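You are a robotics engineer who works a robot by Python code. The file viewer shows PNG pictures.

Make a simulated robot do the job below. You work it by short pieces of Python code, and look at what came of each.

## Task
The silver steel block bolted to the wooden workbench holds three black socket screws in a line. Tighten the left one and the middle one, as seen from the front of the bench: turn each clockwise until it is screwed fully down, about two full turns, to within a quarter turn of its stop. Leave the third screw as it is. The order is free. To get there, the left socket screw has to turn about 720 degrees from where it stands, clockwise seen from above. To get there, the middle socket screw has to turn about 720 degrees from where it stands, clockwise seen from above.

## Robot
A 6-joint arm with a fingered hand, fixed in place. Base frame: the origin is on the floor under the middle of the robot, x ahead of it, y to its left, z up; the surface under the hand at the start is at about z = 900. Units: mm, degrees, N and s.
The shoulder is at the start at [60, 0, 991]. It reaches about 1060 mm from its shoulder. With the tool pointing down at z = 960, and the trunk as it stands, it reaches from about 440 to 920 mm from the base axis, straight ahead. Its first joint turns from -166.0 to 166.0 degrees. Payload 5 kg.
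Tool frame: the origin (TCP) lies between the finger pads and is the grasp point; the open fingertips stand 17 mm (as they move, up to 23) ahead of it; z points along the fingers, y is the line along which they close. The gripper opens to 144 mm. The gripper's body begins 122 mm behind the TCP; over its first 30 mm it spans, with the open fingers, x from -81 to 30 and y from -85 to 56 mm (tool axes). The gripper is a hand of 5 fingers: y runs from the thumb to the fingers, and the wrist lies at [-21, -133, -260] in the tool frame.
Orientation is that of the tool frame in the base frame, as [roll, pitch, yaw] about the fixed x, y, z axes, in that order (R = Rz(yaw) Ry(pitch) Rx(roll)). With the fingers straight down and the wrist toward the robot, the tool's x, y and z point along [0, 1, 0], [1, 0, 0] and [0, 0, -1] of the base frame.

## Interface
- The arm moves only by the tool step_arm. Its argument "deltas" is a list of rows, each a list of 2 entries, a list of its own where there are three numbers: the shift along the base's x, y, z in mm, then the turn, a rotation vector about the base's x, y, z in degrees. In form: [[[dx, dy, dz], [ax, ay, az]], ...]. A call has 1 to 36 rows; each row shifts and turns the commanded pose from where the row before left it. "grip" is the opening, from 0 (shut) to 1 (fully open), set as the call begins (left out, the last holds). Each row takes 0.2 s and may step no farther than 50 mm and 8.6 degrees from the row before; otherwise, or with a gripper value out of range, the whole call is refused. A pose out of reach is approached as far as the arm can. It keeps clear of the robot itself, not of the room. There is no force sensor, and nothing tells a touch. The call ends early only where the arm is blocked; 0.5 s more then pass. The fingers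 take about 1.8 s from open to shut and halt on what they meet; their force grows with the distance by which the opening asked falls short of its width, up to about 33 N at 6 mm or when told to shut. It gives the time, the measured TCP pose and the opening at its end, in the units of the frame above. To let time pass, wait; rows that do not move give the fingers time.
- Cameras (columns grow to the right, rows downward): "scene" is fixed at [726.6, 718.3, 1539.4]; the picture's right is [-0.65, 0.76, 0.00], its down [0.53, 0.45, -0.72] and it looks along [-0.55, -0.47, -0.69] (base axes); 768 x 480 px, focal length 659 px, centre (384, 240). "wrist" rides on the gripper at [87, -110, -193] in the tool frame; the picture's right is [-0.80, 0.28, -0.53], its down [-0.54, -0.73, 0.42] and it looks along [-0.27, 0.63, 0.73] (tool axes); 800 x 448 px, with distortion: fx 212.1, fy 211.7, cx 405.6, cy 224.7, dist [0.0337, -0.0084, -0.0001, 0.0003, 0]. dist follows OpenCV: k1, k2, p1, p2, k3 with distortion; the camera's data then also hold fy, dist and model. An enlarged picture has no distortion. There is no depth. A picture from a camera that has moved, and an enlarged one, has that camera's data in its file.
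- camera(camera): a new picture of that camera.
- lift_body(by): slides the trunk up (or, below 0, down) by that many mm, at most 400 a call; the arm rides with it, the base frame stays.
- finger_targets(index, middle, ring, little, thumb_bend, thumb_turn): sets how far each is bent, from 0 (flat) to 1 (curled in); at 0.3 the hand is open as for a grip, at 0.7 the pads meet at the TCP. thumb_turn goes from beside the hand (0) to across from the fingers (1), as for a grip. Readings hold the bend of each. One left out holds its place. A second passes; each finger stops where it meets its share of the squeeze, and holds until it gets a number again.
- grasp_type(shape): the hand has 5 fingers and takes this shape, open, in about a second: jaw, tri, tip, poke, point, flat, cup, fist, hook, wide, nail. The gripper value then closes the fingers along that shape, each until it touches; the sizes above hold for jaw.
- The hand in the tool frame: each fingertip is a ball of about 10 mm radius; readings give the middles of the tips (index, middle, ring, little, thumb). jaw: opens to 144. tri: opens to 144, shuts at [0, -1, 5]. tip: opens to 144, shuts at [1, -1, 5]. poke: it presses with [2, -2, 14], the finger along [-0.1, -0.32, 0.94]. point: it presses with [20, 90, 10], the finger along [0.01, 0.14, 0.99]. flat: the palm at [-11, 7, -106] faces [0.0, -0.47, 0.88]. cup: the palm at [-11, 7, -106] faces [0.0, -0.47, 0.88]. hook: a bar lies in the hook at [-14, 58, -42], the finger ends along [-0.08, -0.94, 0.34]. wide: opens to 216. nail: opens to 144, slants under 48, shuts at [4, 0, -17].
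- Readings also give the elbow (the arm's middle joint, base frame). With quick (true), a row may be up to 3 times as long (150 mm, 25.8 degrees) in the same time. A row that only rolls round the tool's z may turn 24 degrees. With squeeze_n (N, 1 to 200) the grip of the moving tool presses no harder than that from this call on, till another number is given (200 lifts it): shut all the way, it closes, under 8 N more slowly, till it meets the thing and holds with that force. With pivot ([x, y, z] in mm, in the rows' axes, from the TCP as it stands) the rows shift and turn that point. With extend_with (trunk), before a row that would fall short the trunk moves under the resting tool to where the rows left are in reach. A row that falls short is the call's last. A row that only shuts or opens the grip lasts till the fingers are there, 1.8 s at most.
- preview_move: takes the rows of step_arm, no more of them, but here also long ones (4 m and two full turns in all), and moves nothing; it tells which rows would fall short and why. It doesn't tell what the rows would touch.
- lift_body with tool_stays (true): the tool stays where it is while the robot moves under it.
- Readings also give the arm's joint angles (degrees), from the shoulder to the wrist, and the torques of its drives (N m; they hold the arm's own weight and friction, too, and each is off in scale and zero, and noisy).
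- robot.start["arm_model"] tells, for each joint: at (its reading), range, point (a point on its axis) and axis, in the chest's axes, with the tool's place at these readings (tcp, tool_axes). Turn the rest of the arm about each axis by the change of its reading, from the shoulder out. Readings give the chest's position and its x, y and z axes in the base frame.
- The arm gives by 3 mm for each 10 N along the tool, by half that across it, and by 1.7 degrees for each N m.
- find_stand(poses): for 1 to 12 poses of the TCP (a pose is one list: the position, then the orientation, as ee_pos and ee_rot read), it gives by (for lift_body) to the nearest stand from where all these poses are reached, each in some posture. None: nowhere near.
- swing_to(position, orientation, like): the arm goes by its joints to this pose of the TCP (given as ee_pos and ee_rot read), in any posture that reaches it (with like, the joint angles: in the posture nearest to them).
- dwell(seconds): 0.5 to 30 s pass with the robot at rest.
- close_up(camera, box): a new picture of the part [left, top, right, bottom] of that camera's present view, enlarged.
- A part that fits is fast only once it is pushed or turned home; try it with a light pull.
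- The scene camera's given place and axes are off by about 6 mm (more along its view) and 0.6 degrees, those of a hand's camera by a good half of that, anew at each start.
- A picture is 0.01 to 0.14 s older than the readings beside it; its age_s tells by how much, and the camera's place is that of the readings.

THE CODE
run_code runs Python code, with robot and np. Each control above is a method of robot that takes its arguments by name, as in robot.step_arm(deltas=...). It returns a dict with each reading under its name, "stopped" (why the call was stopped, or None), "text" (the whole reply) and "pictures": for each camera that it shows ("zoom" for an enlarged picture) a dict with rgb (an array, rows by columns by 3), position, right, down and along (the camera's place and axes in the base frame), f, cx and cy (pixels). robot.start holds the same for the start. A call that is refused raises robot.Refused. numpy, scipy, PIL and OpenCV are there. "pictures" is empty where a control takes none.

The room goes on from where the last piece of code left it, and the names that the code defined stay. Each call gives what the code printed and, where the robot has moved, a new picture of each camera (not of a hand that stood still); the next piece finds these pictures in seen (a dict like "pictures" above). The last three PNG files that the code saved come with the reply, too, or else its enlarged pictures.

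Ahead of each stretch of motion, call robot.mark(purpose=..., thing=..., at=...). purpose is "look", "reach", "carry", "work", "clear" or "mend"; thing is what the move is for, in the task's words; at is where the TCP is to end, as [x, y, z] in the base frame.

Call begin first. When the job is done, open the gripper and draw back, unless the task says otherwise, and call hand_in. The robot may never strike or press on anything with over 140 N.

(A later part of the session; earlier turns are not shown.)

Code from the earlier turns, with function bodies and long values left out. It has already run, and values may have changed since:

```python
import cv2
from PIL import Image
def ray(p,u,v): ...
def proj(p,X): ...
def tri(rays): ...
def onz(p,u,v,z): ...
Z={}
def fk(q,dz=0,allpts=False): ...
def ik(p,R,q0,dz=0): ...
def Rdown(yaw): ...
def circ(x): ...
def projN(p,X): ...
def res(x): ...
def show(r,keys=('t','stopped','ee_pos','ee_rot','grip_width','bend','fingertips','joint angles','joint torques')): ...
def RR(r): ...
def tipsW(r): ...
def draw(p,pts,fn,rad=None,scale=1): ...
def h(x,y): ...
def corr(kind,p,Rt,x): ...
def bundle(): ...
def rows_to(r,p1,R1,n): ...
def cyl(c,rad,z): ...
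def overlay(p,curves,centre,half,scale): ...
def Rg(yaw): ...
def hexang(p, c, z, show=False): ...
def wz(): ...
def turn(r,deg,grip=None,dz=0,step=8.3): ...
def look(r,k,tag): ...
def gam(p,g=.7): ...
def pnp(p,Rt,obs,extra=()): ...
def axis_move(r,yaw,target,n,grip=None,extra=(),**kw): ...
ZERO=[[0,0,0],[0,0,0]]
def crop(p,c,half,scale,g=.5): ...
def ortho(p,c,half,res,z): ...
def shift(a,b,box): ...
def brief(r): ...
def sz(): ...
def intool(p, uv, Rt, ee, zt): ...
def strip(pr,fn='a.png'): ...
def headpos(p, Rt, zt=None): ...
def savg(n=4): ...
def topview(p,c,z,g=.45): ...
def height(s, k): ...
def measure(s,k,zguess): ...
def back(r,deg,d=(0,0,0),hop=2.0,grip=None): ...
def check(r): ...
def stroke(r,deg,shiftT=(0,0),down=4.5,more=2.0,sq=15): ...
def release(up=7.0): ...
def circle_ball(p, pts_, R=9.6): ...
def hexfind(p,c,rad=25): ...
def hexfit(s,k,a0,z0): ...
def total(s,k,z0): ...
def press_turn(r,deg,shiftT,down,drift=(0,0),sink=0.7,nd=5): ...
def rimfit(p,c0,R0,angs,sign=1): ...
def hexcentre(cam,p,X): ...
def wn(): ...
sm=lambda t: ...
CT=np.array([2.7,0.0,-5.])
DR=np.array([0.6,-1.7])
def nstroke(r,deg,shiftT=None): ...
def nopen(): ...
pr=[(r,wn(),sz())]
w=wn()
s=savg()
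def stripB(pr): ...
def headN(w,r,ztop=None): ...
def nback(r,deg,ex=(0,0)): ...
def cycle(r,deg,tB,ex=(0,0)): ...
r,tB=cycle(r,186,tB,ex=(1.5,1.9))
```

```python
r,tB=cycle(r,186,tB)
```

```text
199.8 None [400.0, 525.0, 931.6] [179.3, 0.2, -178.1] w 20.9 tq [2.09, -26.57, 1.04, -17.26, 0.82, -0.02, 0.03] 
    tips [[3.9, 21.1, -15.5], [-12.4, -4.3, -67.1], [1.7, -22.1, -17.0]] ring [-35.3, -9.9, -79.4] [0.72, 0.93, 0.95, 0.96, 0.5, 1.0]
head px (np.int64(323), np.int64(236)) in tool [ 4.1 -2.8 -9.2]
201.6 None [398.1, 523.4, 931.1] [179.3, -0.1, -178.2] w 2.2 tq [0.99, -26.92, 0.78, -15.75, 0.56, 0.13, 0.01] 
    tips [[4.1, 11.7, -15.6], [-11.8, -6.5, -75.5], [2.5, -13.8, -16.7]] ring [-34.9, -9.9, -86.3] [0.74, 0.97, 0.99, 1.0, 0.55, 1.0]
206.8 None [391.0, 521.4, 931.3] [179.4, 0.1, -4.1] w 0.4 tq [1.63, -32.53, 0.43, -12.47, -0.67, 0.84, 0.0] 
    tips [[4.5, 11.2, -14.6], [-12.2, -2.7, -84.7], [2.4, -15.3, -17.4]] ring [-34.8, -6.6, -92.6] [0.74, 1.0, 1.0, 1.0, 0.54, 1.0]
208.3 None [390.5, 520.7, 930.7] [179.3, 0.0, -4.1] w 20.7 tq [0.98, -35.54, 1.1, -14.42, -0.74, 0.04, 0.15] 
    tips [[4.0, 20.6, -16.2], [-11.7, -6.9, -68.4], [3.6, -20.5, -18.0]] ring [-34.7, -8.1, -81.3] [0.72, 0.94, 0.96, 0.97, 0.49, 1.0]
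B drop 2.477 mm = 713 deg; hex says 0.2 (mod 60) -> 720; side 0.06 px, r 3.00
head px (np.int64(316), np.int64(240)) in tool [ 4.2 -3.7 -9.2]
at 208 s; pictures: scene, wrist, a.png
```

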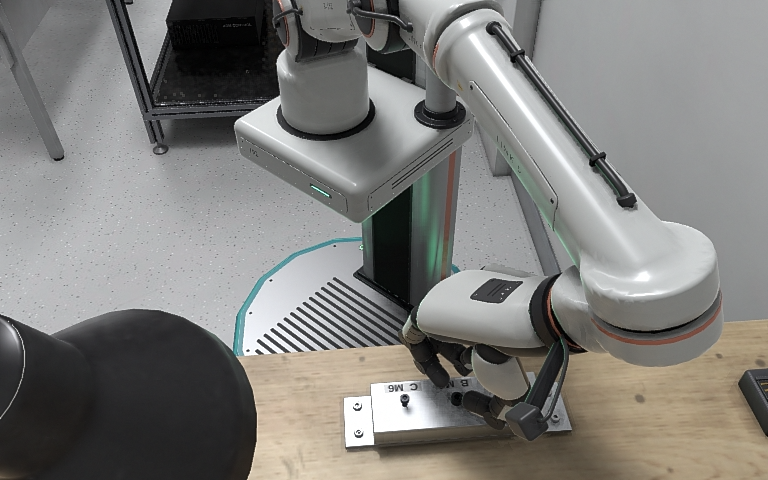

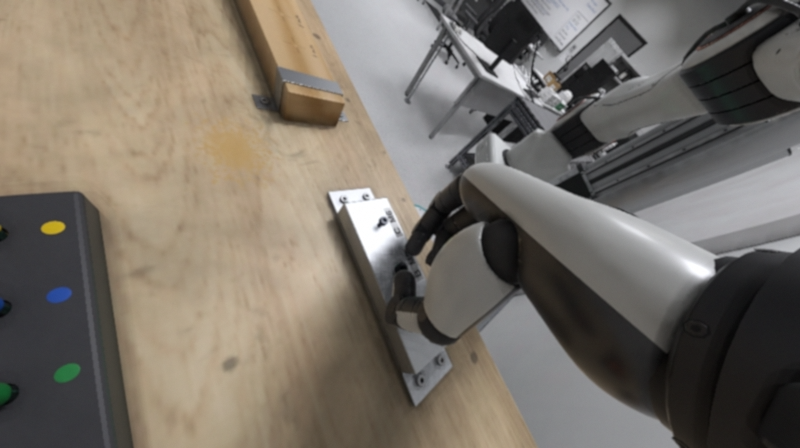

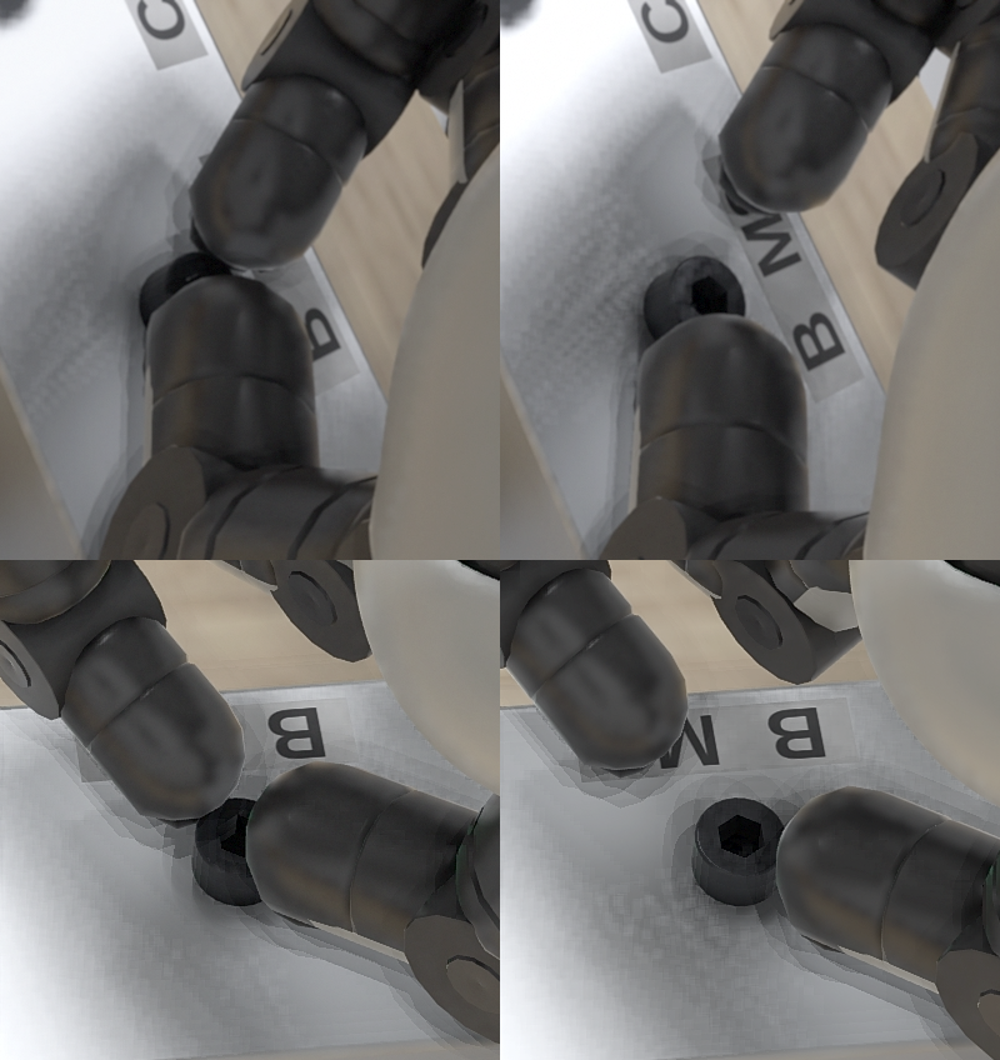

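```python
robot.mark(purpose='clear',thing='middle socket screw',at=[345,445,1080])
r=robot.step_arm(deltas=[[[0,0,22],[0,0,0]],[[0,0,30],[0,0,3]]]);brief(r)
rows=[[[-5,-8.5,11],[0,0,7]]]*9
print(robot.preview_move(deltas=rows)['text'][:40])
r=robot.step_arm(deltas=rows,grip=1.0,squeeze_n=200);brief(r)
s=savg();total(s,'A',2.5);total(s,'B',2.5)
sa=robot.close_up(camera='scene',box=[330,350,590,470])['pictures']['zoom']
print('C shift',shift(Z['sAll']['rgb'],sa['rgb'],(200,218,242,270)))
cc=lambda p:cv2.resize(gam(p,.55)['rgb'][190:290,170:570],None,fx=3,fy=3,interpolation=cv2.INTER_CUBIC)
Image.fromarray(np.vstack([cc(Z['sAll']),cc(sa)])).save('a.png')
```

```text
209.7 None [390.2, 520.9, 982.8] [179.4, 0.1, -1.3] w 20.7 tq [1.8, -36.02, 0.86, -14.39, -0.97, -0.49, -0.02] 
    tips [[4.0, 20.6, -16.2], [-12.6, -5.6, -67.4], [3.6, -20.5, -18.0]] ring [-35.0, -9.5, -78.7] [0.72, 0.93, 0.95, 0.96, 0.49, 1.0]
every row is in reach
fingertips at the 
212.6 None [348.0, 443.8, 1082.8] [179.0, 0.2, 61.8] w 138.9 tq [1.38, -21.5, 1.18, -16.18, -1.81, -0.61, 0.03] 
    tips [[-1.0, 79.2, 4.6], [-12.6, -5.6, -67.4], [-0.2, -82.7, 2.8]] ring [-35.0, -9.5, -78.7] [0.31, 0.93, 0.95, 0.96, 0.27, 0.97]
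A drop 2.498 mm = 720 deg; hex says 59.8 (mod 60) -> 720; side -0.06 px, r 2.96
B drop 2.482 mm = 715 deg; hex says 0.2 (mod 60) -> 720; side 0.08 px, r 2.97
C shift [0.01 0.01 1.  ]
at 213 s; pictures: scene, wrist, a.png
```

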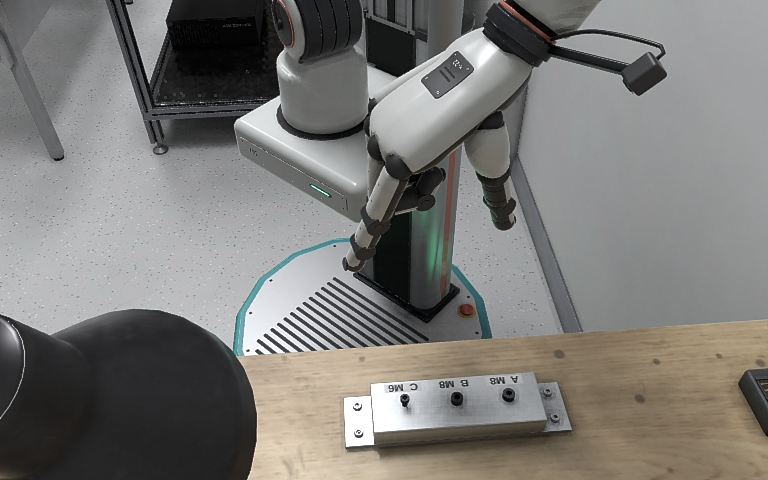

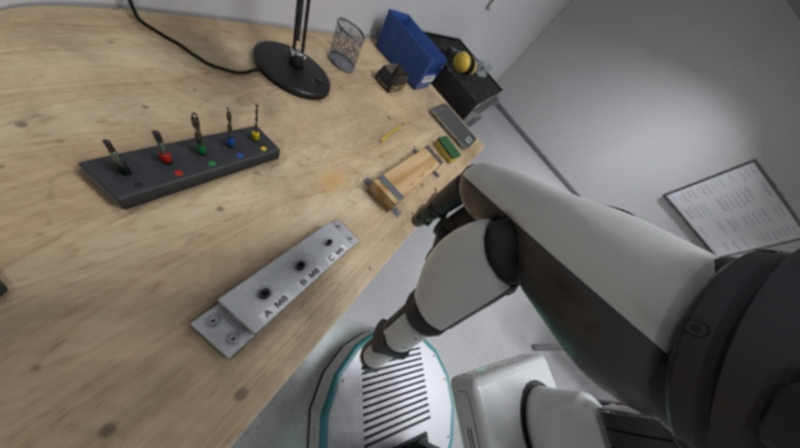

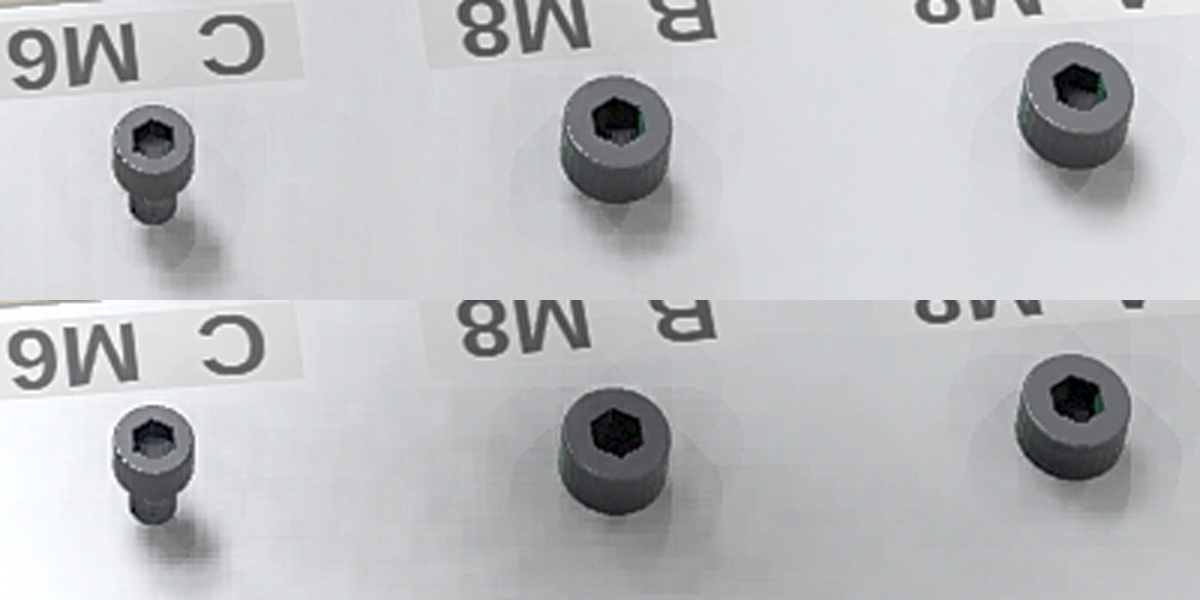

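Request:
hand_in()

```text
Handed in.
```

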